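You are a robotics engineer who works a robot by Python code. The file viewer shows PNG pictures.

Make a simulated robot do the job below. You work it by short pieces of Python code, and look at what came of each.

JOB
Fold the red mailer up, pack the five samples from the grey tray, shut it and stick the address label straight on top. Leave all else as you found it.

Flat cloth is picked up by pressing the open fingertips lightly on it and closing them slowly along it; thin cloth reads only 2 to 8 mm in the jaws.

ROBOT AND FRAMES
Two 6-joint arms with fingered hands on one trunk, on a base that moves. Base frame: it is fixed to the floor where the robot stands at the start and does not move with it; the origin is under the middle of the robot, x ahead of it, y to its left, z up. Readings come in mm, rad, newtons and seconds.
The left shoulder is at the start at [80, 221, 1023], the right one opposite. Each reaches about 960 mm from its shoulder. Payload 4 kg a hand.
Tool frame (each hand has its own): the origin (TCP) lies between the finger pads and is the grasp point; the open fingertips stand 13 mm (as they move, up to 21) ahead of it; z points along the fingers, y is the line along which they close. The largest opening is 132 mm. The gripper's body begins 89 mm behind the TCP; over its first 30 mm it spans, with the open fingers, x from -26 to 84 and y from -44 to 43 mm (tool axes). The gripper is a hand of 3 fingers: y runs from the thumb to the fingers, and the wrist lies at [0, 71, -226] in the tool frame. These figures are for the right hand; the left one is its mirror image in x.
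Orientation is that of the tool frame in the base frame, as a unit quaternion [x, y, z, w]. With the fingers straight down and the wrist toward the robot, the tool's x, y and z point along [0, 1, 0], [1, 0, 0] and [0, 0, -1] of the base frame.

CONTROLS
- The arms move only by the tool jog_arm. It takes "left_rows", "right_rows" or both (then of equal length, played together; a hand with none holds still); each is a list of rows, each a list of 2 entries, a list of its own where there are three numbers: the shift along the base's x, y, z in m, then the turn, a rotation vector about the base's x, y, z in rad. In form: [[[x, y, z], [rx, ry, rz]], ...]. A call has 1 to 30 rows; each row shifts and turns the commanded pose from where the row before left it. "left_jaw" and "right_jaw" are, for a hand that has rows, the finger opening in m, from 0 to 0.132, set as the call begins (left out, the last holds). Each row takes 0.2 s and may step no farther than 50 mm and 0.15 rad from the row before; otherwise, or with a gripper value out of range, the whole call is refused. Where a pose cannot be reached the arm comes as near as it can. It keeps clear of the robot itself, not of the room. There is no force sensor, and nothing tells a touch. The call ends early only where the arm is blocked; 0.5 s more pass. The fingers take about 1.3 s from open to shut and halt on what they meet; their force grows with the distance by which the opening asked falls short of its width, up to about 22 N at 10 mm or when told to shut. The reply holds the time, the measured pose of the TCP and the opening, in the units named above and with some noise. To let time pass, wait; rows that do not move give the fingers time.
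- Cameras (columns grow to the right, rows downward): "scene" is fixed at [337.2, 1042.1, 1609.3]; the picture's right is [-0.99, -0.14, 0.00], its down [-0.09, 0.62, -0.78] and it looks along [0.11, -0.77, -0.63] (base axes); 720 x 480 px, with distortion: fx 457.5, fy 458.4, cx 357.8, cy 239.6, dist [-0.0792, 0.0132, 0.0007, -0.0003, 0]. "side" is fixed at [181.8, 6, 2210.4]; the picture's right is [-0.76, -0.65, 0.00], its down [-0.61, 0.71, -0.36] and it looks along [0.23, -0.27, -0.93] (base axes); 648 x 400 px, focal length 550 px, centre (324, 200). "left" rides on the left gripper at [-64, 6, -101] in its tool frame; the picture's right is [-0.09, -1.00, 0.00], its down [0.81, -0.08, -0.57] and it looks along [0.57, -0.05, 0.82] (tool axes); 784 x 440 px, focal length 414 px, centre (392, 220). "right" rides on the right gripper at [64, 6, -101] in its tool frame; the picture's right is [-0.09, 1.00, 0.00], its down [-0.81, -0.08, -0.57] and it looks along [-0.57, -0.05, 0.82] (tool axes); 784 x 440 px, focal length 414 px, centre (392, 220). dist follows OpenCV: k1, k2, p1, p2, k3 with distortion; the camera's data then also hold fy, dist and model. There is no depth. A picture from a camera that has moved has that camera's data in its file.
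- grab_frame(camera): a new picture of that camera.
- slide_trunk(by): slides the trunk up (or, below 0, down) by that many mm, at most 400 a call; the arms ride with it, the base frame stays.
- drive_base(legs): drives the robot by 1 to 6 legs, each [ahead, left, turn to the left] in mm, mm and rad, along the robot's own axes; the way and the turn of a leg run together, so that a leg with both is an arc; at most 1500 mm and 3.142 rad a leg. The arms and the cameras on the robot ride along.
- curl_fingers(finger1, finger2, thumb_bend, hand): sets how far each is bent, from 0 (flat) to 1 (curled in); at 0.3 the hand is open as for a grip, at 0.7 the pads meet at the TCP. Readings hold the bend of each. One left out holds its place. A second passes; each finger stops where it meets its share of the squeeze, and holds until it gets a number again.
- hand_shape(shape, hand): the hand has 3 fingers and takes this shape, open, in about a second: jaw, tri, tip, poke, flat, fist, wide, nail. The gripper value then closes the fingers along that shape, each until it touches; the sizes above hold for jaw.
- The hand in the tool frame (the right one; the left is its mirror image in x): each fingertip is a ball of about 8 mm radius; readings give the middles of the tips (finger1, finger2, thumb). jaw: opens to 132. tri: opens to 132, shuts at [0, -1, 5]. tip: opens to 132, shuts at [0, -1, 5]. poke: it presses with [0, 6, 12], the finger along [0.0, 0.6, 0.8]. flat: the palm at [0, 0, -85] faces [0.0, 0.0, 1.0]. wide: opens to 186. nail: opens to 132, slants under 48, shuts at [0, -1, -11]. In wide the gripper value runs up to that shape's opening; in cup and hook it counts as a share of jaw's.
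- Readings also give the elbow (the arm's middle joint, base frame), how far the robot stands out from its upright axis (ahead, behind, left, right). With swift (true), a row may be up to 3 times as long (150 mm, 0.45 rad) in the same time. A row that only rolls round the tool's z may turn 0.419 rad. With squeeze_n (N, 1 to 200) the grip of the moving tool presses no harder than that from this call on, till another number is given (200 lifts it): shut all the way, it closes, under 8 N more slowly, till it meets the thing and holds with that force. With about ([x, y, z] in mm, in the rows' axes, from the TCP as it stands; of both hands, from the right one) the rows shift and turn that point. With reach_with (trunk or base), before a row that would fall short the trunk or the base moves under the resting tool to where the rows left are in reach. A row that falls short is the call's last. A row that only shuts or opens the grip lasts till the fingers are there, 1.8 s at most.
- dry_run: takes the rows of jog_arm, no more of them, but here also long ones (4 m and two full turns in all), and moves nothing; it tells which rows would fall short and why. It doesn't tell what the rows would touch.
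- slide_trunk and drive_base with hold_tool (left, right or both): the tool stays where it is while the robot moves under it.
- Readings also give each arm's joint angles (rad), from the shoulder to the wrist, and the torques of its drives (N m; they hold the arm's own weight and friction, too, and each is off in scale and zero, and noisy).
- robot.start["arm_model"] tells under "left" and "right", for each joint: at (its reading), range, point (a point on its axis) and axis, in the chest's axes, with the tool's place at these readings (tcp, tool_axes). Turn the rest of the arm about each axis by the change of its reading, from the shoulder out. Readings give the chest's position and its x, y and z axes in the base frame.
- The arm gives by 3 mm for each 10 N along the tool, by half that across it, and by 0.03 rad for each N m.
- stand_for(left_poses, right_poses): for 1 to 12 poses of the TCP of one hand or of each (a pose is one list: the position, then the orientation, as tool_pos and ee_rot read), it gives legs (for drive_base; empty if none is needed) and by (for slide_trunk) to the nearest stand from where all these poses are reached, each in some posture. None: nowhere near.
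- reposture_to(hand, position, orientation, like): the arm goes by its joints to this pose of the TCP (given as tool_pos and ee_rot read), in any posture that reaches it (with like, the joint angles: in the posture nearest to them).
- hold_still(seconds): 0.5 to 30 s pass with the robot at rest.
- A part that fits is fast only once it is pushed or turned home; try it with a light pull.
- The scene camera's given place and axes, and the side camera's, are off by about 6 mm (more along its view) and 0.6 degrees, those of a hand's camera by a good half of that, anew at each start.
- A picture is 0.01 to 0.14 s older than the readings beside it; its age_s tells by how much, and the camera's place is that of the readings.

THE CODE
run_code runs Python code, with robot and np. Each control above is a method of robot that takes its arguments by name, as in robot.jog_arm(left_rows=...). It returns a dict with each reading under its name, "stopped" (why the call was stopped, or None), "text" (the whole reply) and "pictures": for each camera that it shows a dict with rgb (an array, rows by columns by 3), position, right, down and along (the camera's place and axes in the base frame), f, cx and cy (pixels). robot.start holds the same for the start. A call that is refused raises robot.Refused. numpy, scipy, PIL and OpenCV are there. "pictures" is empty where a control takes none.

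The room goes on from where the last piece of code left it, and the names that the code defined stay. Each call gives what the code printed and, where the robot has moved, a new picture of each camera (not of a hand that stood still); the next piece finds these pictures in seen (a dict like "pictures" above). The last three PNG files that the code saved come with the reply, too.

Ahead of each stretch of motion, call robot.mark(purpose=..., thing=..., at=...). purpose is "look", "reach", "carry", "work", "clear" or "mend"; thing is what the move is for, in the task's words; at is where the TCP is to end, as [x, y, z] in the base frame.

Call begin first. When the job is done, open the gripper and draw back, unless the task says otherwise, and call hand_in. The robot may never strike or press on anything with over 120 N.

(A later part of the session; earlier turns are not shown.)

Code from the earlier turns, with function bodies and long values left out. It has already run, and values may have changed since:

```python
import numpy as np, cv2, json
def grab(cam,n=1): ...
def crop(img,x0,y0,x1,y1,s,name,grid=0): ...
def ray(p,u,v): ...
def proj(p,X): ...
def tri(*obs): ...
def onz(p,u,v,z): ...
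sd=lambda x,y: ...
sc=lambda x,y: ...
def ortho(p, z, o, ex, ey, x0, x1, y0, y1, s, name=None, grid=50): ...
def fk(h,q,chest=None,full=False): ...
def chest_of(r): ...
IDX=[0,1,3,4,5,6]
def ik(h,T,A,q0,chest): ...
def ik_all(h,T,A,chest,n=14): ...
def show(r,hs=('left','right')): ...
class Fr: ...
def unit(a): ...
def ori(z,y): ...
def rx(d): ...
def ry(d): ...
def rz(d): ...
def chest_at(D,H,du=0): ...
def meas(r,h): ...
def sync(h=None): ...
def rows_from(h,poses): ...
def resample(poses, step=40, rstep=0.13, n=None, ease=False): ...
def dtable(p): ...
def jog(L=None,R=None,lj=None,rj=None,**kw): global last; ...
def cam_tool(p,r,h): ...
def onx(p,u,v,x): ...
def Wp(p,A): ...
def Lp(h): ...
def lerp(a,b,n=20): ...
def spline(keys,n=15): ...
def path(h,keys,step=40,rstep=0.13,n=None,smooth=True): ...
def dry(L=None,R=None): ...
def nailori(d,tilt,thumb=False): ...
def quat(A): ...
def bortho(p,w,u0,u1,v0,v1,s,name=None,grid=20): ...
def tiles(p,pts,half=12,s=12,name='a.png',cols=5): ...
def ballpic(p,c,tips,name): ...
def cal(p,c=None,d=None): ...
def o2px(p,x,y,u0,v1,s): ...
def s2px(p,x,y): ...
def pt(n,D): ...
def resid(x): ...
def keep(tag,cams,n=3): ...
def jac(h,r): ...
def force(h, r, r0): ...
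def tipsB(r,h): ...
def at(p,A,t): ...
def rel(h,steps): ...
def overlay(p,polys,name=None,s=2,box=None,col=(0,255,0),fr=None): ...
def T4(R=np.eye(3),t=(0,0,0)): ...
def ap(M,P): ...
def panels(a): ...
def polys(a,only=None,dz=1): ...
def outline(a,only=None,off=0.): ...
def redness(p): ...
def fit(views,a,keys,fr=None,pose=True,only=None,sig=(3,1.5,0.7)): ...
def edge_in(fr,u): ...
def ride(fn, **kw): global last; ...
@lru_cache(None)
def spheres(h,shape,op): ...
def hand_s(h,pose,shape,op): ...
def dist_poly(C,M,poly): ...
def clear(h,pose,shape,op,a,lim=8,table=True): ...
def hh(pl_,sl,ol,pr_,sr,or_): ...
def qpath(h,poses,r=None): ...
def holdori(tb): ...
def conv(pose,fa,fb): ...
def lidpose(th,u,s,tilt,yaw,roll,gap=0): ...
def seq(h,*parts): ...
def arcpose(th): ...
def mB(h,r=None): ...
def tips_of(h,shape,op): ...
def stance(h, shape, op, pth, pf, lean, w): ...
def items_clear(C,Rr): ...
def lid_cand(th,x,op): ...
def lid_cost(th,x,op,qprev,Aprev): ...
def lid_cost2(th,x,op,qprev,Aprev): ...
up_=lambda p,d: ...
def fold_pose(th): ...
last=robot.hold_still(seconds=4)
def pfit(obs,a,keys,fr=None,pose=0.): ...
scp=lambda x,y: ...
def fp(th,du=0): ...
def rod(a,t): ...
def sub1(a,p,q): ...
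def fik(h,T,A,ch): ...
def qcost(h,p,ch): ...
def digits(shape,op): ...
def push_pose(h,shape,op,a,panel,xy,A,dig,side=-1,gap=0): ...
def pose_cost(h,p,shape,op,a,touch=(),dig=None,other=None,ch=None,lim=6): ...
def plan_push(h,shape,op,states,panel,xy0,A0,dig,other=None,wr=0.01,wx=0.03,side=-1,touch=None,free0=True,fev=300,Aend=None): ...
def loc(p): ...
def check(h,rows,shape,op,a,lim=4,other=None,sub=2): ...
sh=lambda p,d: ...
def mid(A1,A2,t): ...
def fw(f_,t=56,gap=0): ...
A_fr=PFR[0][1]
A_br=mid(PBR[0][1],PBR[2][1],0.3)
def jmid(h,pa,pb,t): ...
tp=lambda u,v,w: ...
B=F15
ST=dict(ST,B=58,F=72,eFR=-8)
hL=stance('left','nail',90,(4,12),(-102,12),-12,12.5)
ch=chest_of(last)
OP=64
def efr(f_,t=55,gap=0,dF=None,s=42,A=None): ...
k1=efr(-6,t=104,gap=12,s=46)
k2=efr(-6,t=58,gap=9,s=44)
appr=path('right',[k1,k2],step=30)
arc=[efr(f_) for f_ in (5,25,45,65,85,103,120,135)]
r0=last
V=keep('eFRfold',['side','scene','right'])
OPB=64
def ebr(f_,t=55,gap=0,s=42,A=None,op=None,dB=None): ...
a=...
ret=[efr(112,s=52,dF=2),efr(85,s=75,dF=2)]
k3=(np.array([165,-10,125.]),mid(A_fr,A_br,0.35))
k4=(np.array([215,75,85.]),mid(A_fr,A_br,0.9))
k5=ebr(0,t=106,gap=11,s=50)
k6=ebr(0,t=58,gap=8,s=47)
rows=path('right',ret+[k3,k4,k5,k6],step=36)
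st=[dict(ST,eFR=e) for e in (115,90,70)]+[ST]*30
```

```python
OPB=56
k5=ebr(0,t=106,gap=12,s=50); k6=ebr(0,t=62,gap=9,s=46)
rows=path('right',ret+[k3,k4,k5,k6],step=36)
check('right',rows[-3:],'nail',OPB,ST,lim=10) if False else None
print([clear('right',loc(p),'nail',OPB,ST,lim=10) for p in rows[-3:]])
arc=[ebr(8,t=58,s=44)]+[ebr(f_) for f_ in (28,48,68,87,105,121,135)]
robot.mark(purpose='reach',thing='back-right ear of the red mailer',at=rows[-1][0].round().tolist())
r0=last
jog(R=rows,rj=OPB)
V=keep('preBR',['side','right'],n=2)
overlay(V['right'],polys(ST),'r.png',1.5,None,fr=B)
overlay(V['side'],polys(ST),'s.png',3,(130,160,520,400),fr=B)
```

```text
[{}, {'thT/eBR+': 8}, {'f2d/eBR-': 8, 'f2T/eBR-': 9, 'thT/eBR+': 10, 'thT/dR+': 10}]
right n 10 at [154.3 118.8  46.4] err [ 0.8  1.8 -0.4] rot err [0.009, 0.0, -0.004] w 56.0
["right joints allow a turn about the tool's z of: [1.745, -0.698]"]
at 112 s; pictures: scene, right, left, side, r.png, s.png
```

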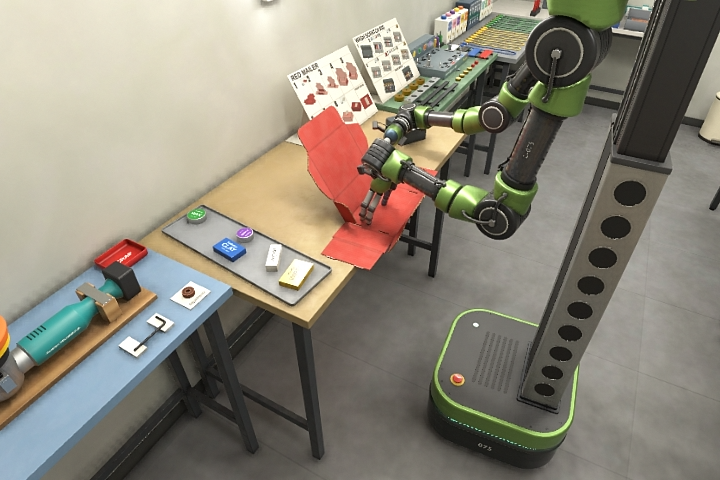

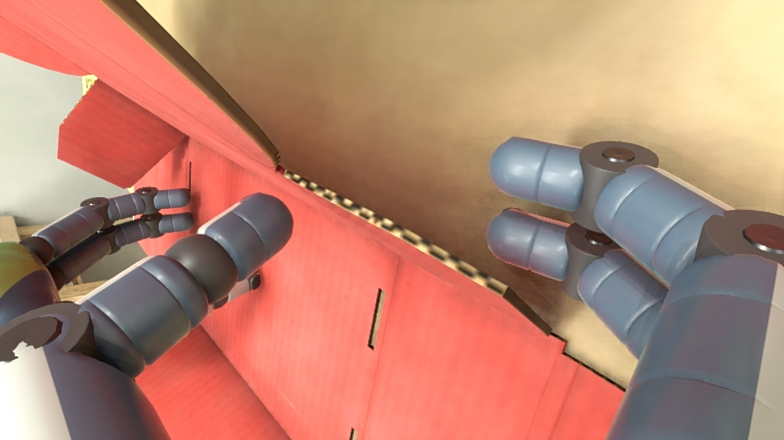

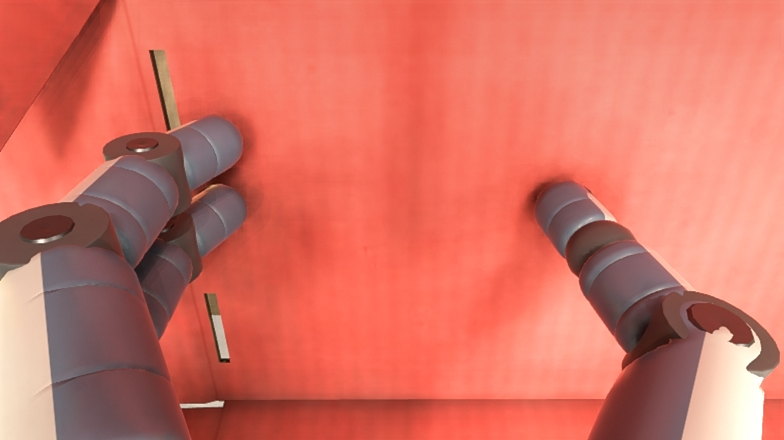

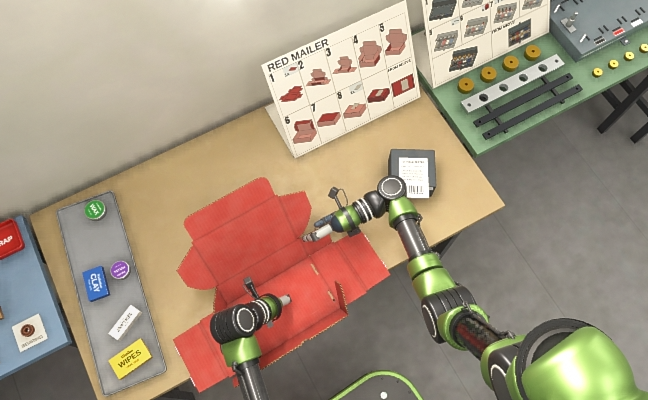

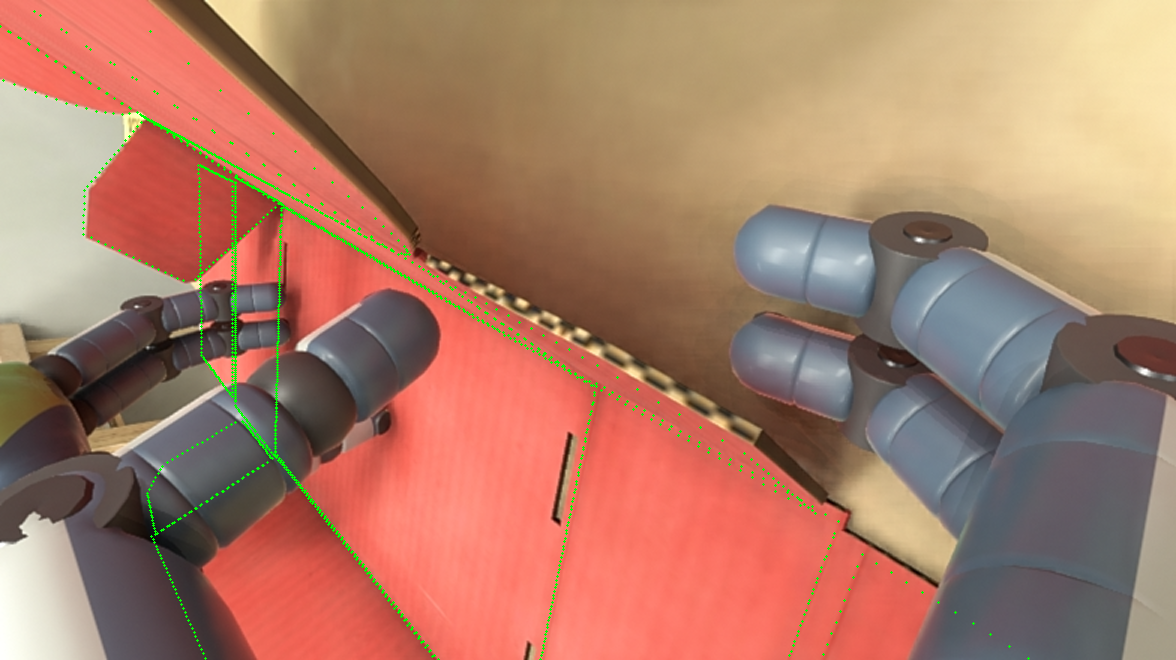

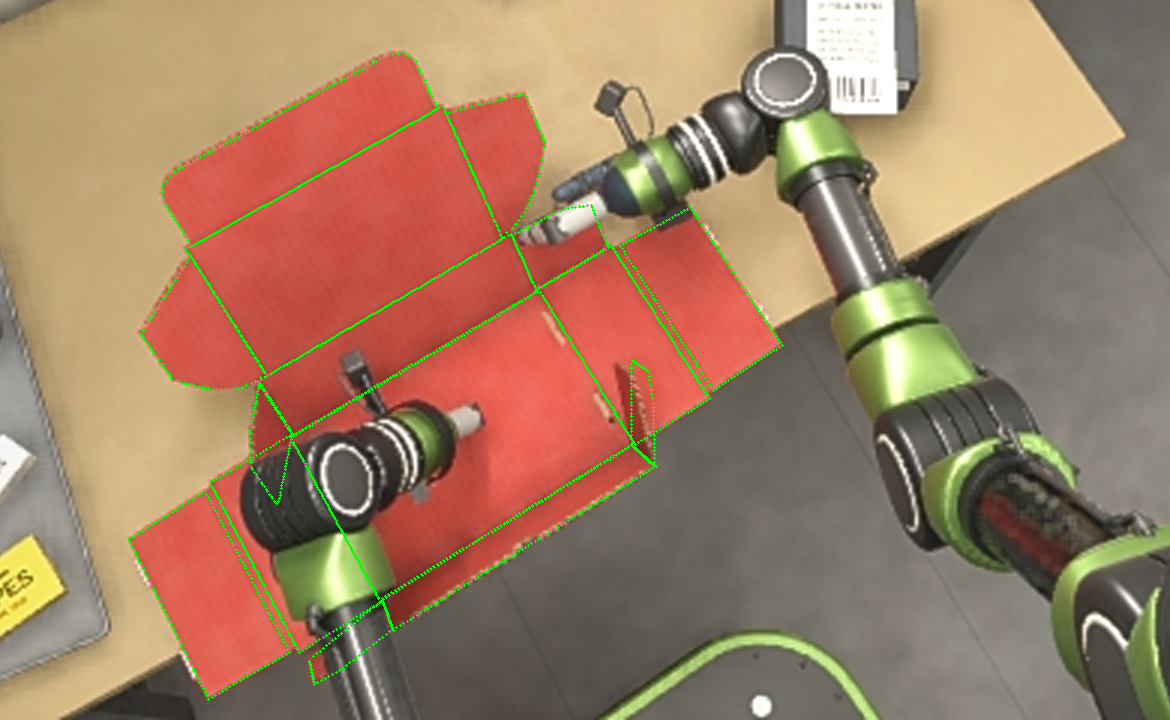

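```python
ST['eFR']=72
rows=[Wp(*p) for p in arc]
robot.mark(purpose='work',thing='back-right ear of the red mailer',at=rows[-1][0].round().tolist())
r0=last
jog(R=rows)
print(force('right',last,r0),force('left',last,r0),tipsB(last,'right'),tipsB(last,'left'))
V=keep('eBRfold',['side','scene','right'])
a=dict(ST,B=59,eBR=135)
overlay(V['right'],polys(a),'r.png',1.5,None,fr=B)
overlay(V['side'],polys(a),'s.png',3,(130,160,520,400),fr=B)
```

```text
right n 8 at [64.  52.3 82.3] err [1.5 0.8 0. ] rot err [0.005, -0.001, -0.002] w 55.9
["right joints allow a turn about the tool's z of: [1.571, -0.873]"]
[-1.8  0.4 -1.7] [-0.3 -0.2 -0.7] [[ 93.8  70.8  66.8]
 [ 93.6  49.1  57.9]
 [ 44.5  40.3 111. ]] [[ -98.4   35.9   16.5]
 [-102.3   12.4   12. ]
 [   5.1   13.    12.8]]
at 115 s; pictures: scene, right, side, r.png, s.png
```

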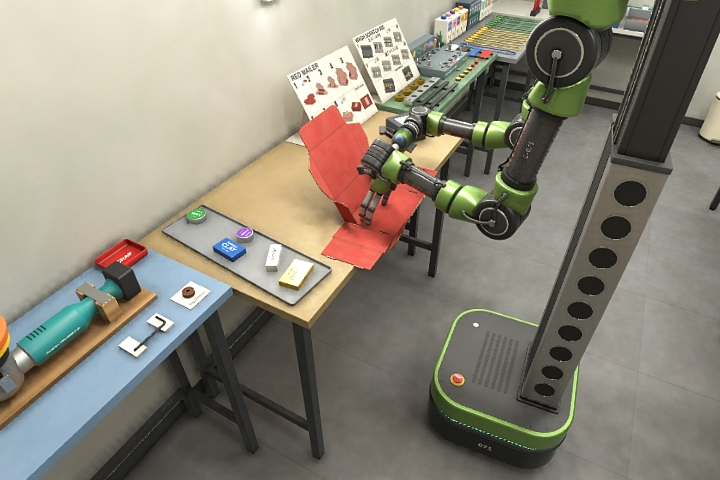

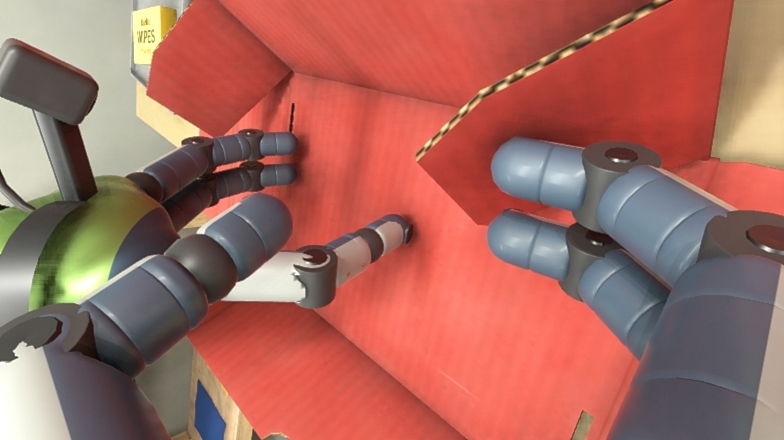

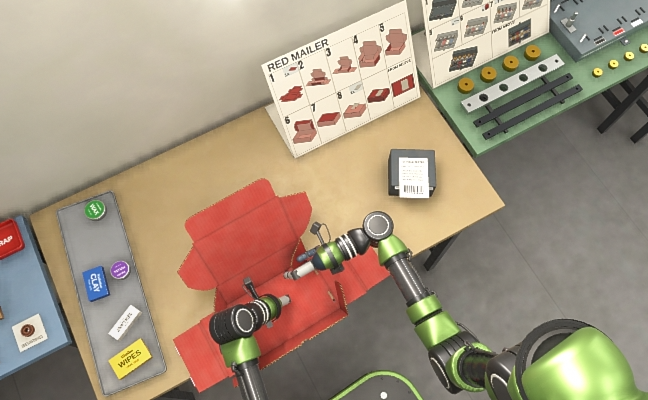

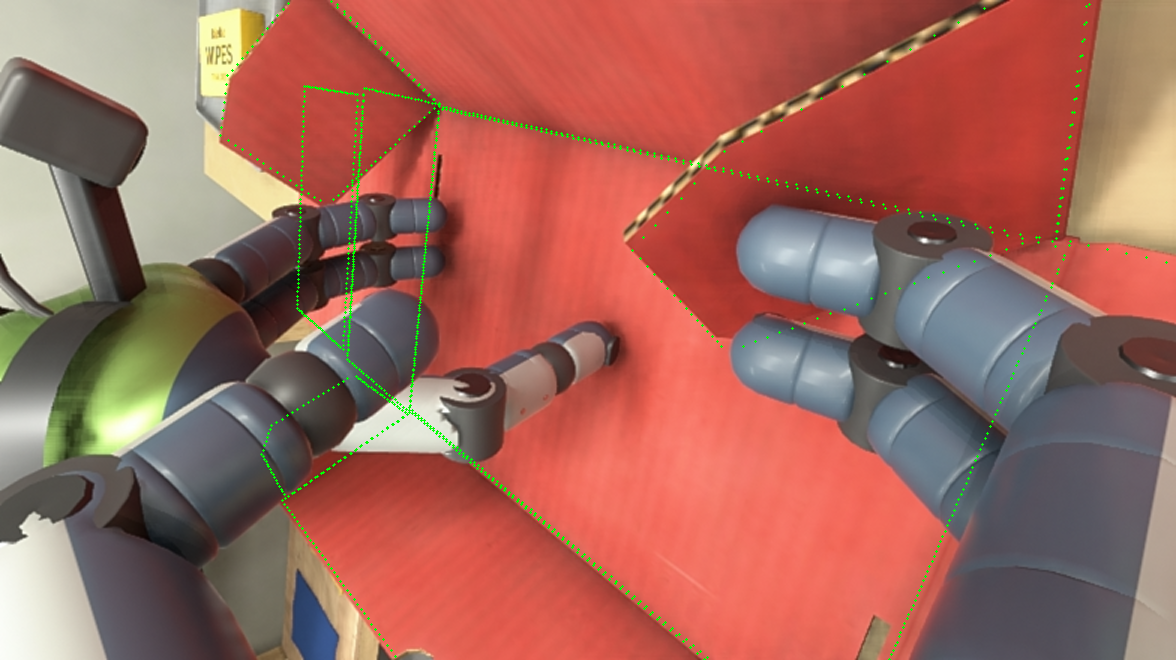

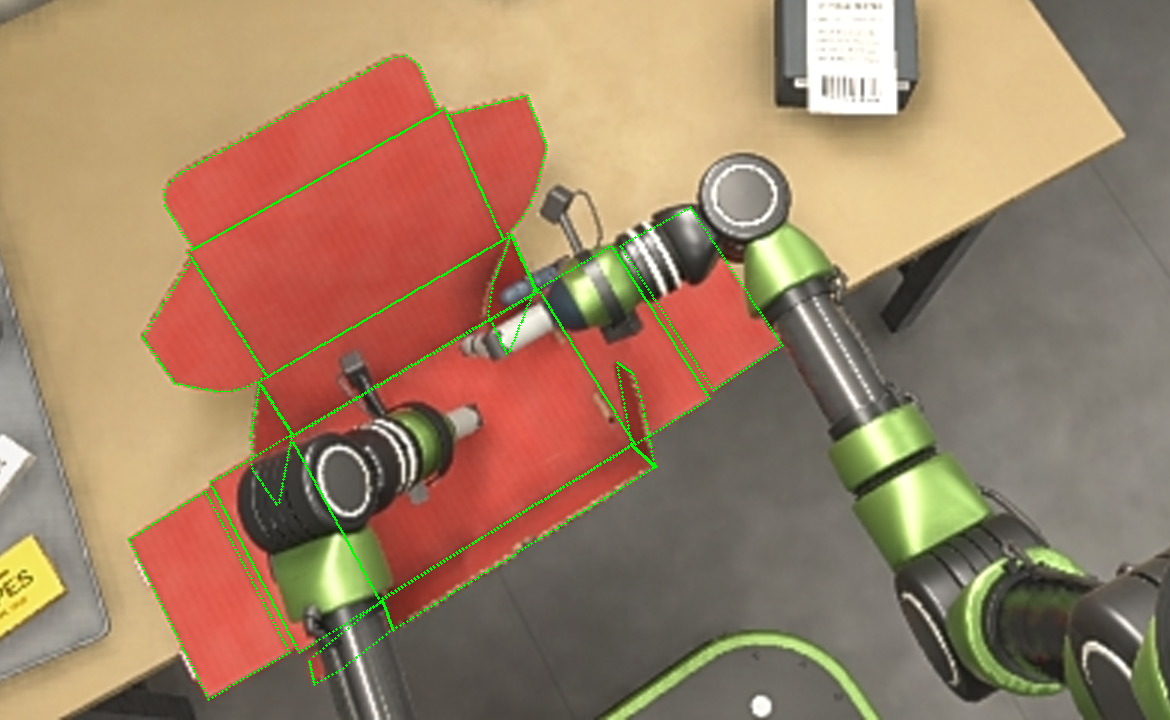

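```python
ST['eBR']=66
for shp,op in (('jaw',132),('jaw',90),('jaw',60),('jaw',30),('jaw',8),('nail',64),('nail',40)):
    F_,T_=digits(shp,op); print(shp,op,np.round(F_).tolist(),np.round(T_).tolist())
Mx=np.diag([-1.,1,1])
def mir(p): return (Mx@p[0],Mx@p[1]@Mx)
print('hL',hL[0].round(1),hL[1].round(2), Lp('left')[0].round(1))
ch=chest_of(last)
def Lori(beta,yaw=0,roll=0):
    b=np.radians(beta); A=ori([np.cos(b),0,-np.sin(b)],[-np.sin(b),0,-np.cos(b)])
    return rz(yaw)@rx(roll)@A
for beta in (20,30,40,50):
    for yaw in (0,20,40):
        p=at([-270,-62,-10],Lori(beta,yaw),tips_of('left','jaw',60)[2])
        q,s_,el=fik('left',*Wp(*p),ch); print(beta,yaw,q.round(),round(s_),B.L(el).round(),clear('left',p,'jaw',60,ST,lim=8))
def Hori(pitch,roll,yaw=0):
    b=np.radians(pitch); return rz(yaw)@ori([-np.cos(b),0,-np.sin(b)],[0,-1,0])@rz(roll)
for pitch in (5,10,15,25):
    for yaw in (0,-10,-20):
        p=(np.array([135,0,85.]),Hori(pitch,8,yaw)); q,s_,el=fik('right',*Wp(*p),ch); print('H',pitch,yaw,q.round(),round(s_),B.L(el).round(), (np.array(tips_of('right','jaw',60))@p[1].T)[:,2].round())
print({h:[np.degrees(j['range']).round().tolist() for j in robot.start['arm_model'][h]['joints']] if 'joints' in robot.start['arm_model'][h] else robot.start['arm_model'][h].keys() for h in ('left','right')},IDX)
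```

```text
jaw 132 [[33.0, -98.0], [54.0, -48.0], [67.0, -14.0], [74.0, 5.0]] [[-38.0, -95.0], [-63.0, -47.0], [-68.0, -15.0], [-75.0, 4.0]]
jaw 90 [[33.0, -98.0], [54.0, -48.0], [55.0, -15.0], [53.0, 5.0]] [[-38.0, -95.0], [-64.0, -48.0], [-54.0, -16.0], [-54.0, 4.0]]
jaw 60 [[33.0, -98.0], [49.0, -46.0], [46.0, -14.0], [38.0, 5.0]] [[-38.0, -95.0], [-59.0, -45.0], [-45.0, -15.0], [-39.0, 4.0]]
jaw 30 [[33.0, -98.0], [39.0, -44.0], [35.0, -12.0], [23.0, 5.0]] [[-38.0, -95.0], [-50.0, -42.0], [-34.0, -13.0], [-24.0, 4.0]]
jaw 8 [[33.0, -98.0], [29.0, -44.0], [25.0, -11.0], [12.0, 5.0]] [[-38.0, -95.0], [-41.0, -41.0], [-24.0, -12.0], [-13.0, 4.0]]
nail 64 [[33.0, -98.0], [59.0, -51.0], [51.0, -19.0], [40.0, -3.0]] [[-38.0, -95.0], [-67.0, -49.0], [-50.0, -21.0], [-41.0, -4.0]]
nail 40 [[33.0, -98.0], [60.0, -51.0], [44.0, -22.0], [28.0, -10.0]] [[-38.0, -95.0], [-66.0, -49.0], [-44.0, -24.0], [-29.0, -11.0]]
hL [-49.6  17.   18. ] [[-0.11 -0.99 -0.01]
 [-0.97  0.11  0.21]
 [-0.21  0.03 -0.98]] [-49.6  17.   12.5]
20 0 [  41.   27.   21.   76. -135.   50.] 71 [-338. -262.  278.] {'thm/iL+': 4, 'thd/iL+': -2, 'thd/iL-': -6, 'thT/iL-': 2, 'wrist/table': -15, 'cam/table': -21}
20 20 [  48.   23.   21.   83. -125.   47.] 30 [-336. -295.  263.] {'thm/iL+': 3, 'thd/iL+': -3, 'thd/iL-': -7, 'thT/iL-': 2, 'cam/table': -2}
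20 40 [  53.   11.   34.   94. -114.   49.] 0 [-287. -349.  233.] {'thm/iL+': 0, 'thd/iL+': -6, 'thd/iL-': -7, 'thT/iL-': 2}
30 0 [  41.   29.   21.   68. -129.   46.] 36 [-345. -254.  286.] {'thm/iL+': 4, 'thd/iL+': -3, 'thd/iL-': -8, 'thT/iL-': 2, 'wrist/table': -14, 'cam/table': -14}
30 20 [  48.   21.   30.   78. -119.   50.] 0 [-325. -304.  256.] {'thm/iL+': 3, 'thd/iL+': -4, 'thd/iL-': -9, 'thT/iL-': 2, 'cam/table': -1}
30 40 [  53.    3.   56.   91. -108.   60.] 0 [-241. -381.  220.] {'thm/iL+': 1, 'thd/iL+': -6, 'thd/iL-': -9, 'thT/iL-': 2}
40 0 [  41.   31.   21.   61. -122.   44.] 0 [-350. -245.  293.] {'thm/iL+': 4, 'thd/iL+': -9, 'thd/iL-': -4, 'thT/iL-': 2, 'cam/table': 6}
40 20 [  47.   11.   53.   77. -116.   62.] 0 [-281. -339.  233.] {'thm/iL+': 3, 'thd/iL+': -9, 'thd/iL-': -4, 'thT/iL-': 2}
40 40 [  52.   -2.   70.   85. -103.   67.] 0 [-215. -399.  217.] {'thm/iL+': 3, 'thd/iL+': -9, 'thd/iL-': -4, 'thT/iL-': 2}
50 0 [  39.   19.   50.   62. -123.   57.] 0 [-300. -294.  251.] {'thm/iL+': 5, 'thd/iL+': -8, 'thd/iL-': -5, 'thT/iL-': 2}
50 20 [  45.    6.   68.   72. -113.   68.] 0 [-254. -359.  225.] {'thm/iL+': 5, 'thd/iL+': -8, 'thd/iL-': -5, 'thT/iL-': 2}
50 40 [ 49.  -6.  82.  77. -98.  74.] 0 [-196. -413.  216.] {'thm/iL+': 5, 'thd/iL+': -8, 'thd/iL-': -5, 'thT/iL-': 2}
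H 5 0 [ 21.  -3.  82.  85. -68. 175.] 0 [ 251. -380.  217.] [-7. 17. -6.]
H 5 -10 [ 21.  -9.  88.  86. -58. 176.] 0 [ 238. -419.  217.] [-7. 17. -6.]
H 5 -20 [ 19. -15.  93.  89. -46. 175.] 0 [ 227. -456.  221.] [-7. 17. -6.]
H 10 0 [ 20.  -4.  86.  79. -67. 177.] 0 [ 249. -386.  216.] [-7. 16. -6.]
H 10 -10 [ 20. -10.  92.  80. -57. 179.] 0 [ 236. -424.  217.] [-7. 16. -6.]
H 10 -20 [  18.  -16.   97.   80.  -45. -179.] 0 [ 227. -461.  222.] [-7. 16. -6.]
H 15 0 [ 20.  -5.  90.  74. -66. 179.] 0 [ 247. -392.  216.] [-8. 15. -6.]
H 15 -10 [  19.  -11.   96.   73.  -56. -178.] 0 [ 235. -429.  217.] [-8. 15. -6.]
H 15 -20 [  17.  -16.  101.   72.  -44. -174.] 0 [ 227. -465.  222.] [-8. 15. -6.]
H 25 0 [  17.   -6.   98.   62.  -65. -177.] 0 [ 244. -401.  216.] [-8. 14. -7.]
H 25 -10 [  16.  -12.  103.   59.  -55. -171.] 0 [ 235. -436.  218.] [-8. 14. -7.]
H 25 -20 [  14.  -17.  107.   53.  -44. -162.] 0 [ 230. -470.  223.] [-8. 14. -7.]
{'left': dict_keys(['at', 'range', 'point', 'axis', 'slides', 'tcp', 'tool_axes']), 'right': dict_keys(['at', 'range', 'point', 'axis', 'slides', 'tcp', 'tool_axes'])} [0, 1, 3, 4, 5, 6]
at 115 s; pictures: none, as the robot has not moved
```

```python
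for h in ('left','right'):
    m=robot.start['arm_model'][h]; print(h,np.degrees(m['range']).round().tolist(),m['slides'],np.degrees(last[h+'_joint angles']).round())
print(last['trunk travel left (down, up)'],last['stands out'],B.L(last['chest position']))
```

```text
left [[-107.0, 107.0], [-66.0, 124.0], [0.0, 0.0], [2.0, 147.0], [-164.0, 164.0], [-115.0, 115.0], [-172.0, 172.0]] [False, False, False, False, False, False, False] [-13.   2.   0.  98.  37. -85.  93.]
right [[-107.0, 107.0], [-66.0, 124.0], [0.0, 0.0], [2.0, 147.0], [-164.0, 164.0], [-115.0, 115.0], [-172.0, 172.0]] [False, False, False, False, False, False, False] [  6.   4.   0.  85.  87. -92.  67.]
[-646.0, 194.0] [583.0, 290.0, 307.0, 308.0] [  26.68 -483.16  592.69]
at 115 s; pictures: none, as the robot has not moved
```

```python
def chz(d):
    c=chest_of(last); return (c[0]+[0,0,d],c[1])
A_fl=Mx@A_fr@Mx
def efl(f_,t=55,gap=0,dF=None,s=42,op=60): return push_pose('left','jaw',op,dict(ST,F=ST['F']+(6*np.cos(np.radians(min(f_,80)))*(f_>0) if dF is None else dF),eFL=f_),'eFL',(-s,t),A_fl,'f',gap=gap)
hR=stance('right','jaw',90,(5,-5),(110,-5),-12,7)
thL=lambda op:tips_of('left','jaw',op)[2]
keysL={'ear0':efl(-8,t=104,gap=12),'ear125':efl(125),'hook':at([-266,-62,-14],Lori(40,40),thL(132)),'w50':at([-222,-50,100],Lori(45,35),thL(132)),
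 'psi0':at([-132,-42,135],Lori(50,25),thL(60)),'psi90':at([-62,-42,87],Lori(70,8,12),thL(60)),'psi180':at([-107,-42,25],Lori(90,0,12),thL(10))}
keysR={'hold':hR,'H0':(np.array([135,0,100.]),Hori(10,4.6)),'H1':(np.array([135,0,85.]),Hori(10,10))}
print(hR[0].round(),hR[1].round(2))
for d in (0,60,100,140):
    print('trunk +',d)
    for h,K in (('left',keysL),('right',keysR)):
        for k,p in K.items():
            q,s_,el=fik(h,*Wp(*p),chz(d)); print('  ',h,k,q.round(),round(s_))
```

```text
[ 59. -10.  12.] [[ 0.11  0.99  0.01]
 [ 0.97 -0.11 -0.21]
 [-0.21  0.03 -0.98]]
trunk + 0
   left ear0 [  40.   -7.   91.   86. -115.   95.] 0
   left ear125 [ 15.  -5.  96.  89. -90. 103.] 0
   left hook [  55.    1.   60.   81. -105.   60.] 0
   left w50 [  47.   -9.   95.   84. -104.   85.] 0
   left psi0 [ 26. -11. 111.  81. -95.  99.] 0
   left psi90 [  6. -10. 114.  60. -90.  92.] 0
   left psi180 [ -3.  -9. 110.  40. -89.  91.] 0
   right hold [-14.  10.  88.  39. -91. 119.] 0
   right H0 [ 21.  -4.  89.  81. -67. 175.] 0
   right H1 [ 20.  -4.  87.  78. -67. 179.] 0
trunk + 60
   left ear0 [  40.   -4.   78.   81. -114.   83.] 0
   left ear125 [ 15.  -3.  85.  89. -90.  93.] 0
   left hook [  56.   13.   31.   77. -102.   42.] 0
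   left w50 [  47.   -6.   83.   82. -102.   75.] 0
   left psi0 [ 26. -11. 101.  80. -93.  90.] 0
   left psi90 [  6. -11. 104.  60. -85.  83.] 0
   left psi180 [ -3.  -9. 101.  40. -82.  84.] 0
   right hold [-14.  10.  77.  40. -83. 112.] 0
   right H0 [ 21.  -1.  75.  85. -66. 164.] 0
   right H1 [ 20.  -1.  73.  82. -65. 168.] 0
trunk + 100
   left ear0 [  40.   -1.   67.   78. -112.   75.] 0
   left ear125 [ 15.  -1.  75.  89. -90.  86.] 0
   left hook [  56.   16.   21.   76. -100.   36.] 28
   left w50 [  47.   -4.   73.   80. -101.   68.] 0
   left psi0 [ 26. -10.  93.  80. -92.  83.] 0
   left psi90 [  6. -10.  97.  61. -82.  77.] 0
   left psi180 [ -3.  -8.  93.  41. -77.  80.] 0
   right hold [-14.  12.  68.  41. -77. 108.] 0
   right H0 [ 21.   2.  64.  89. -66. 155.] 0
   right H1 [ 20.   3.  61.  86. -64. 159.] 0
trunk + 140
   left ear0 [  40.    3.   53.   74. -110.   66.] 0
   left ear125 [ 15.   2.  64.  89. -90.  78.] 0
   left hook [  56.   15.   21.   76. -100.   34.] 64
   left w50 [  47.    0.   61.   79. -100.   59.] 0
   left psi0 [ 26.  -8.  85.  80. -91.  76.] 0
   left psi90 [  6.  -9.  89.  62. -79.  71.] 0
   left psi180 [ -3.  -6.  85.  42. -71.  75.] 0
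   right hold [-14.  15.  57.  42. -71. 102.] 0
   right H0 [ 21.   7.  49.  93. -66. 145.] 0
   right H1 [ 20.   8.  46.  91. -64. 148.] 0
at 115 s; pictures: none, as the robot has not moved
```

```python
A_fl=rz(10)@Mx@A_fr@Mx
hR=stance('right','jaw',86,(9,0),(111,0),-12,7)
print(clear('right',hR,'jaw',86,ST,lim=15))
c70=chz(70)
for f_ in (-8,10,30,50,70,90,110,128):
    p=efl(f_); a=dict(ST,F=63+6*np.cos(np.radians(min(f_,80)))*(f_>0),eFL=f_)
    print(f_,p[0].round(),fik('left',*Wp(*p),c70)[0].round(),hh(p,'jaw',60,hR,'jaw',86),clear('left',p,'jaw',60,a,lim=10))
for t,g,s in ((104,13,46),(58,10,44)):
    p=efl(-8,t=t,gap=g,s=s); print(p[0].round(),fik('left',*Wp(*p),c70)[0].round(),clear('left',p,'jaw',60,ST,lim=20))
back=[ebr(f_,s=s) for f_,s in ((115,43),(97,46),(80,50))]
for p,f_ in zip(back,(115,97,80)): print(p[0].round(),clear('right',p,'nail',56,dict(ST,eBR=f_),lim=10))
p=up_(back[-1],70); print(clear('right',p,'jaw',132,ST,lim=20),clear('left',up_(Lp('left'),70),'jaw',132,ST,lim=20),hh(up_(Lp('left'),70),'jaw',132,p,'jaw',132))
```

```text
{'f1d/base+': 3, 'f1T/base+': -3, 'f2d/base+': 8, 'f2T/base+': 2, 'thd/base+': 3, 'thT/base+': -3, 'f1d/oR+': 7, 'f1T/oR+': 4, 'f2d/oR+': 12, 'f2T/oR+': 9, 'f1d/table': 5, 'f1T/table': -1, 'f2d/table': 10, 'f2T/table': 4, 'thd/table': 5, 'thT/table': -1}
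-8 [-157. -105.   58.] [ 34. -11.  84.  86. -98.  84.] (148, 'thT', 'thm') {'f1m/eFL-': 2, 'f1d/eFL-': 0, 'f1T/eFL-': 0}
10 [-162.  -85.   69.] [ 32.  -9.  84.  87. -97.  87.] (143, 'thT', 'thm') {'f1m/eFL-': 10, 'f1d/eFL-': 2, 'f1T/eFL-': 0}
30 [-159.  -65.   77.] [ 30.  -7.  84.  88. -95.  88.] (134, 'thT', 'thm') {'f1d/eFL-': 4, 'f1T/eFL-': 0}
50 [-148.  -48.   85.] [ 26.  -6.  84.  88. -92.  90.] (121, 'thT', 'thm') {'f1d/eFL-': 5, 'f1T/eFL-': 0, 'f2d/eFL-': 8, 'f2T/eFL-': 3}
70 [-134.  -38.   90.] [ 23.  -6.  85.  89. -89.  91.] (109, 'thT', 'thp') {'f1d/eFL-': 10, 'f1T/eFL-': 4, 'f2d/eFL-': 6, 'f2T/eFL-': 0}
90 [-119.  -33.   94.] [ 21.  -7.  86.  89. -86.  91.] (96, 'thT', 'thp') {'f2d/eFL-': 6, 'f2T/eFL-': 0}
110 [-102.  -31.   95.] [ 18.  -7.  87.  90. -83.  92.] (81, 'thT', 'thp') {'f2d/eFL-': 5, 'f2T/eFL-': 0}
128 [-85. -33.  94.] [ 15.  -8.  88.  91. -80.  91.] (68, 'thT', 'thp') {'f2d/eFL-': 3, 'f2T/eFL-': 0}
[-204. -125.   53.] [  43.   -9.   81.   83. -107.   83.] {'thd/eFL+': 20, 'thT/eFL+': 14}
[-158. -116.   55.] [  35.  -12.   85.   86. -100.   84.] {'thT/F+': 16, 'f1m/eFL-': 12, 'f1d/eFL-': 10, 'f1T/eFL-': 10, 'thd/eFL+': 18, 'thT/eFL+': 14}
[79. 47. 86.] {'f1d/eBR-': 6, 'f1T/eBR-': 0, 'f2T/eBR-': 6}
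[94. 48. 89.] {'f1d/eBR-': 6, 'f1T/eBR-': 0, 'f2d/eBR-': 8, 'f2T/eBR-': 1}
[111.  52.  91.] {'f1d/eBR-': 9, 'f1T/eBR-': 3, 'f2d/eBR-': 6, 'f2T/eBR-': 0}
{'f2d/eBR-': 18, 'f2T/eBR-': 13} {} (60, 'palm', 'thT')
at 115 s; pictures: none, as the robot has not moved
```

```python
rows=[Wp(*p) for p in back]
robot.mark(purpose='clear',thing='back-right ear of the red mailer',at=(rows[-1][0]+[0,0,70]).round().tolist())
jog(R=rows)
ride(robot.slide_trunk,by=70); sync()
try:
    last=robot.hand_shape(shape='jaw',hand='both')
except robot.Refused as e:
    print('refused',e)
    last=robot.hand_shape(shape='jaw',hand='right'); last=robot.hand_shape(shape='jaw',hand='left')
show(last); print(Lp('left')[0],Lp('right')[0])
V=keep('swap',['side','scene','right','left'])
F_,a_=fit([V['side'],V['scene']],ST,['B','F'],pose=True,only=['oL','iL','oR','iR','lid','tuck','dR','dL','F','eFL'])
overlay(V['left'],polys(ST),'l.png',1.5,None,fr=B)
overlay(V['right'],polys(ST),'r.png',1.5,None,fr=B)
overlay(V['side'],polys(ST),'s.png',3,(130,160,520,400),fr=B)
```

```text
right n 3 at [112.6  51.5  90.1] err [ 1.3 -0.3 -0.7] rot err [0.005, 0.001, -0.002] w 55.8
["right joints allow a turn about the tool's z of: [1.571, -0.524]"]
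stopped None [-41.4   12.2   -0.29] [('left', array([ 2.2, -0.7, -1.4])), ('right', array([ 0.9,  1.2, -1.5]))]
refused no such shape or hand
t 119.2 stopped None base [-41.4, 12.2, -0.287] chest [-38.9, 7.6, 1462.8]
left [455.1, -75.6, 881.8] [0.209, 0.973, -0.008, 0.103] w 131.6 jaw [0.3, 0.3, 0.3] tips [[-13.1, 73.4, 6.6], [11.4, 73.8, 7.0], [-1.3, -74.5, 4.1]]
   q [-0.234, 0.031, 0.0, 1.695, 0.653, -1.477, 1.609] tau [-0.23, 8.85, -0.49, 8.46, 0.46, 0.15, -0.04]
right [440.4, -238.2, 959.8] [0.902, -0.074, 0.241, -0.35] w 131.3 jaw [0.3, 0.3, 0.28] tips [[11.6, 73.7, 5.2], [-12.1, 73.6, 5.2], [0.3, -75.4, 3.9]]
   q [0.225, 0.079, 0.0, 1.501, 1.511, -1.721, 1.175] tau [0.31, 8.37, -0.35, 7.51, 0.86, -0.25, -0.38]
[-47.3   16.26  81.09] [112.27  53.04 159.29]
fit [-0.3 -0. ] yaw -0.08 {'B': np.float64(55.9), 'F': np.float64(65.0)} -393.4
at 119 s; pictures: scene, right, left, side, l.png, r.png, s.png
```

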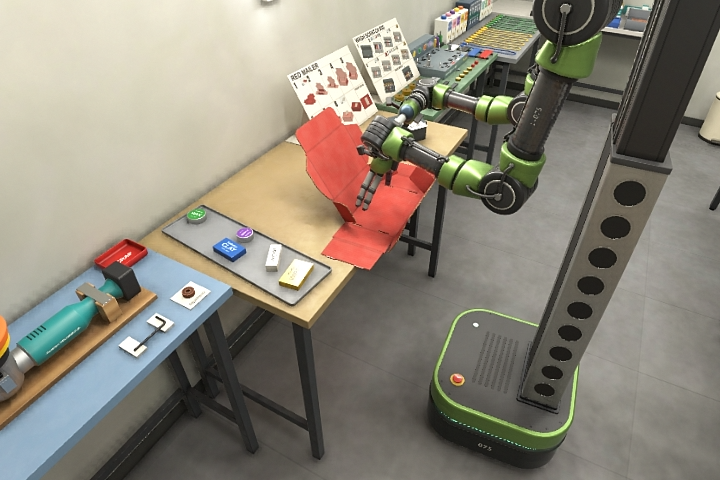

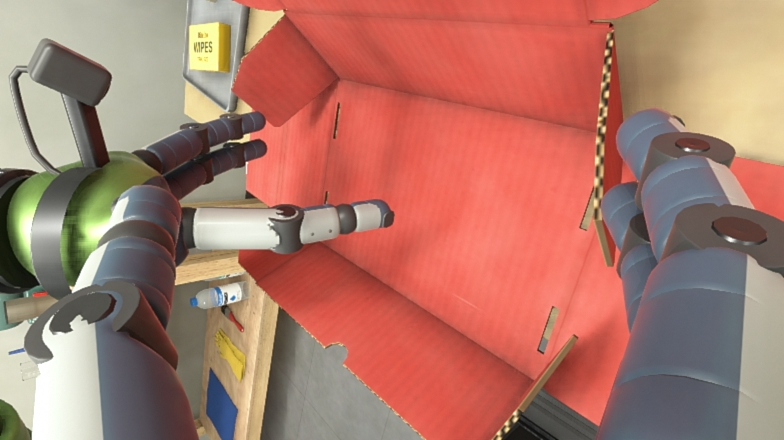

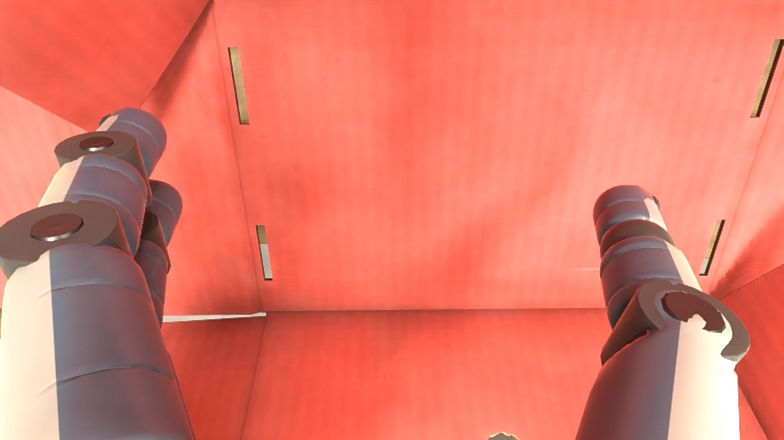

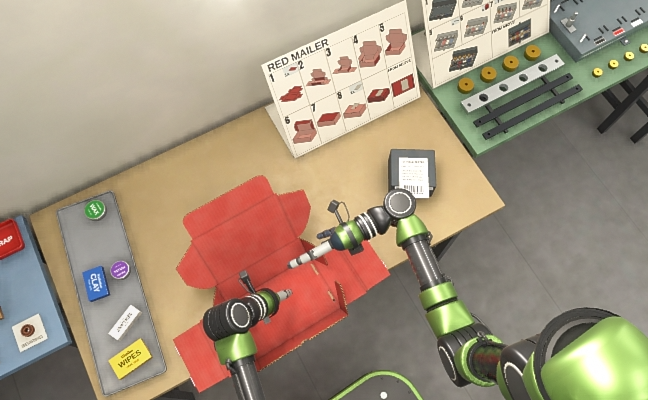

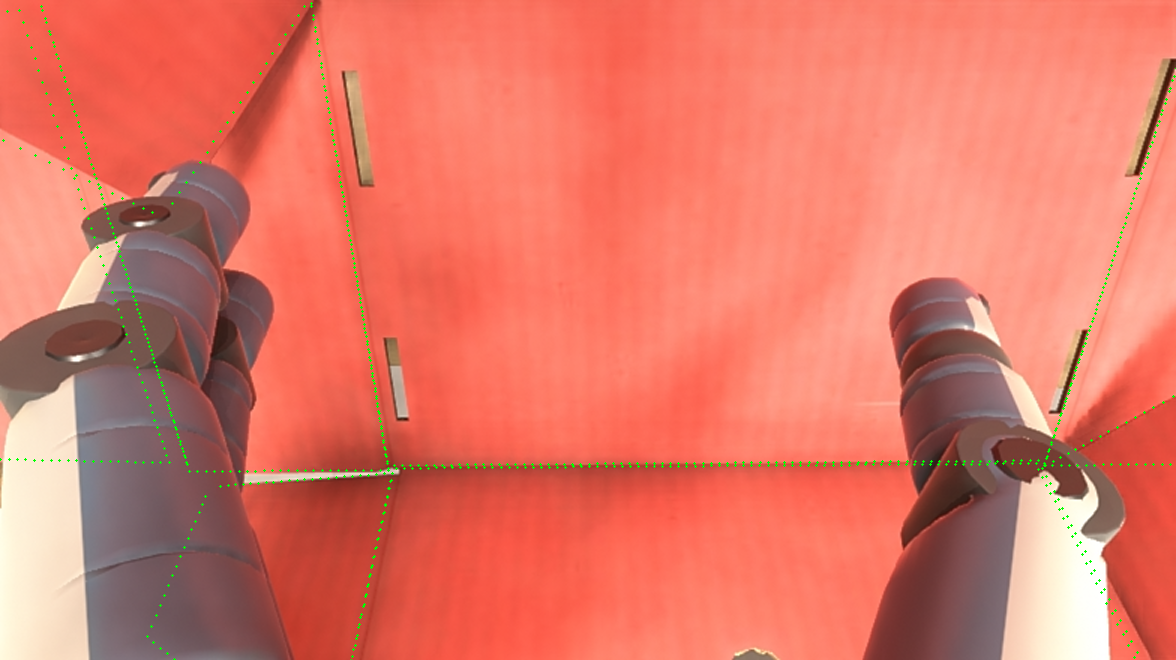

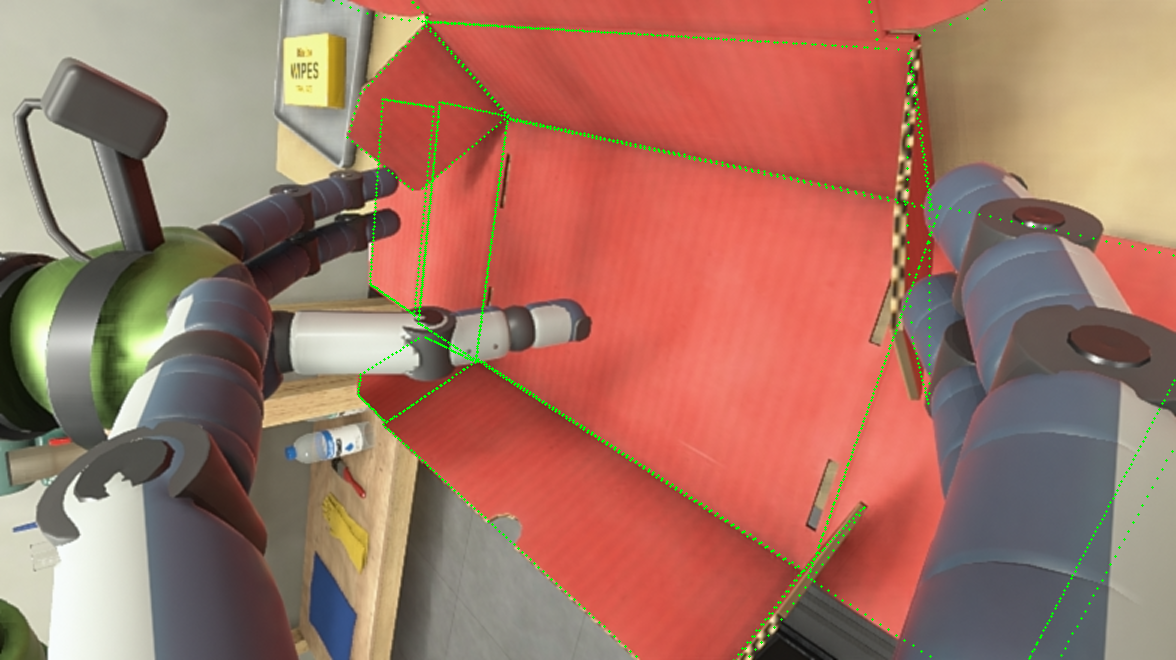

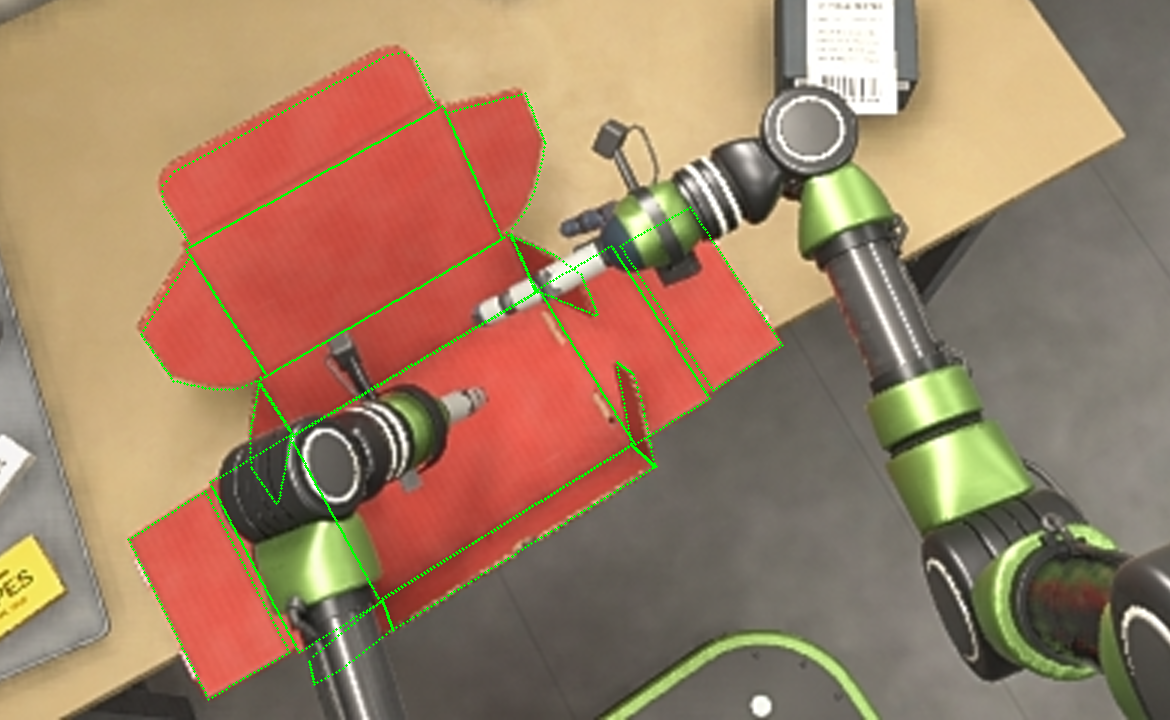

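```python
ST.update(B=56,F=63.5,eBR=69)
ch=chest_of(last)
pR=Lp('right'); pL=Lp('left')
Rk=[(np.array([80,20,140.]),jmid('right',pR,hR,0.55)[1]),(np.array([60,-8,80.]),hR[1]),up_(hR,10)]
Rr_=path('right',Rk,step=36)+[Wp(*up_(hR,3)),Wp(*hR)]
k1=efl(-8,t=106,gap=14,s=46); k2=efl(-8,t=60,gap=10,s=44)
Lk=[(np.array([-105,-35,125.]),jmid('left',pL,k1,0.35)[1]),(np.array([-180,-105,115.]),jmid('left',pL,k1,0.8)[1]),k1,k2]
Lr=path('left',Lk,step=38)
check('right',Rr_,'jaw',100,ST,lim=10); check('left',Lr,'jaw',60,ST,lim=14)
print([hh(loc(Lr[min(i,len(Lr)-1)]),'jaw',100,loc(Rr_[min(i,len(Rr_)-1)]),'jaw',110)[0] for i in range(12)])
print([clear('left',loc(p),'jaw',120,ST,lim=14) for p in Lr[:4]])
```

```text
0 [105.  46. 158.] [ 10   4  90  82 -97  75]    {}
1 [ 98.  39. 155.] [  8   5  92  76 -96  83]    {}
2 [ 91.  33. 151.] [  5   5  94  71 -96  90]    {}
3 [ 85.  26. 146.] [  2   6  94  66 -96  97]    {}
4 [ 80.  20. 140.] [ -1   8  93  61 -97 103]    {}
5 [ 72.  10. 128.] [ -5   7  94  55 -95 109]    {}
6 [ 65.  -1. 110.] [ -9   7  93  48 -93 113]    {}
7 [60. -7. 88.] [-12   8  90  42 -91 118]    {}
8 [60. -8. 57.] [-14   9  84  39 -88 117]    {}
9 [61. -5. 22.] [-13  10  77  40 -83 113]    {'f1T/base+': 7, 'thT/base+': 7, 'f1T/oR+': 8, 'f1T/table': 9, 'thT/table': 9}
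10 [61. -5. 15.] [-13  11  75  40 -82 112]    {'f1d/base+': 6, 'f1T/base+': 0, 'f2T/base+': 5, 'thd/base+': 6, 'thT/base+': 0, 'f1T/oR+': 1, 'f2T/oR+': 7, 'f1T/table': 2, 'thT/table': 2, 'f1d/oR+': 7, 'f1d/table': 8, 'f2T/table': 7, 'thd/table': 8}
11 [61. -5. 12.] [-13  11  75  40 -82 111]    {'f1d/base+': 3, 'f1T/base+': -3, 'f2d/base+': 8, 'f2T/base+': 2, 'thd/base+': 3, 'thT/base+': -3, 'f1d/oR+': 4, 'f1T/oR+': -2, 'f2T/oR+': 4, 'f1d/table': 5, 'f1T/table': -1, 'f2T/table': 4, 'thd/table': 5, 'thT/table': -1, 'f2d/oR+': 10}
0 [-65.   1. 102.] [ -9   1 101  43 -90  96]    {}
1 [-83. -15. 118.] [ -4   0 104  48 -94 100]    {}
2 [-102.  -32.  125.] [  2  -2 105  53 -97 102]    {}
3 [-120.  -49.  125.] [  8  -4 106  59 -98 101]    {}
4 [-140.  -68.  123.] [  15   -7  105   65 -100  100]    {}
5 [-159.  -86.  120.] [  23   -9  104   70 -103   98]    {}
6 [-175. -101.  117.] [  29  -10  102   75 -105   98]    {}
7 [-190. -113.  102.] [  36  -10   96   79 -107   94]    {}
8 [-202. -121.   68.] [  41  -10   87   80 -108   87]    {}
9 [-195. -125.   53.] [  43  -10   82   83 -107   83]    {'thT/eFL+': 12}
10 [-160. -116.   55.] [  36  -12   85   85 -101   84]    {'f1T/eFL-': 10, 'thT/eFL+': 13, 'f1m/eFL-': 13, 'f1d/eFL-': 10}
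[63, 66, 81, 98, 113, 126, 141, 156, 172, 175, 144, 144]
[{}, {}, {}, {}]
at 119 s; pictures: none, as the robot has not moved
```

```python
robot.mark(purpose='reach',thing='front-left ear of the red mailer (right hand holds its base)',at=Lr[-1][0].round().tolist())
r0=last
jog(L=Lr,R=Rr_,lj=60,rj=86)
print(force('right',last,r0),tipsB(last,'right'),tipsB(last,'left'))
V=keep('preFL',['side','left'],n=2)
overlay(V['left'],polys(ST),'l.png',1.5,None,fr=B)
overlay(V['side'],polys(ST),'s.png',3,(130,160,520,400),fr=B)
```

```text
left n 12 at [-161.3 -117.7   56.8] err [-1.  -2.   1.3] rot err [0.002, 0.004, 0.001] w 59.8
right n 12 at [58.7 -6.  18.1] err [-2.  -1.   5.6] rot err [0.005, 0.004, 0.003] w 84.6
["left joints allow a turn about the tool's z of: [0.349, -1.047]", "right joints allow a turn about the tool's z of: [0.873, -1.047]"]
[  1.9   2.8 -10.7] [[112.4  -1.2  12.5]
 [107.6 -24.3  16.9]
 [  6.7  -1.4  12.9]] [[-182.9 -122.7   22.3]
 [-172.3 -143.4   27.7]
 [-138.  -100.2   82.7]]
at 122 s; pictures: scene, right, left, side, l.png, s.png
```

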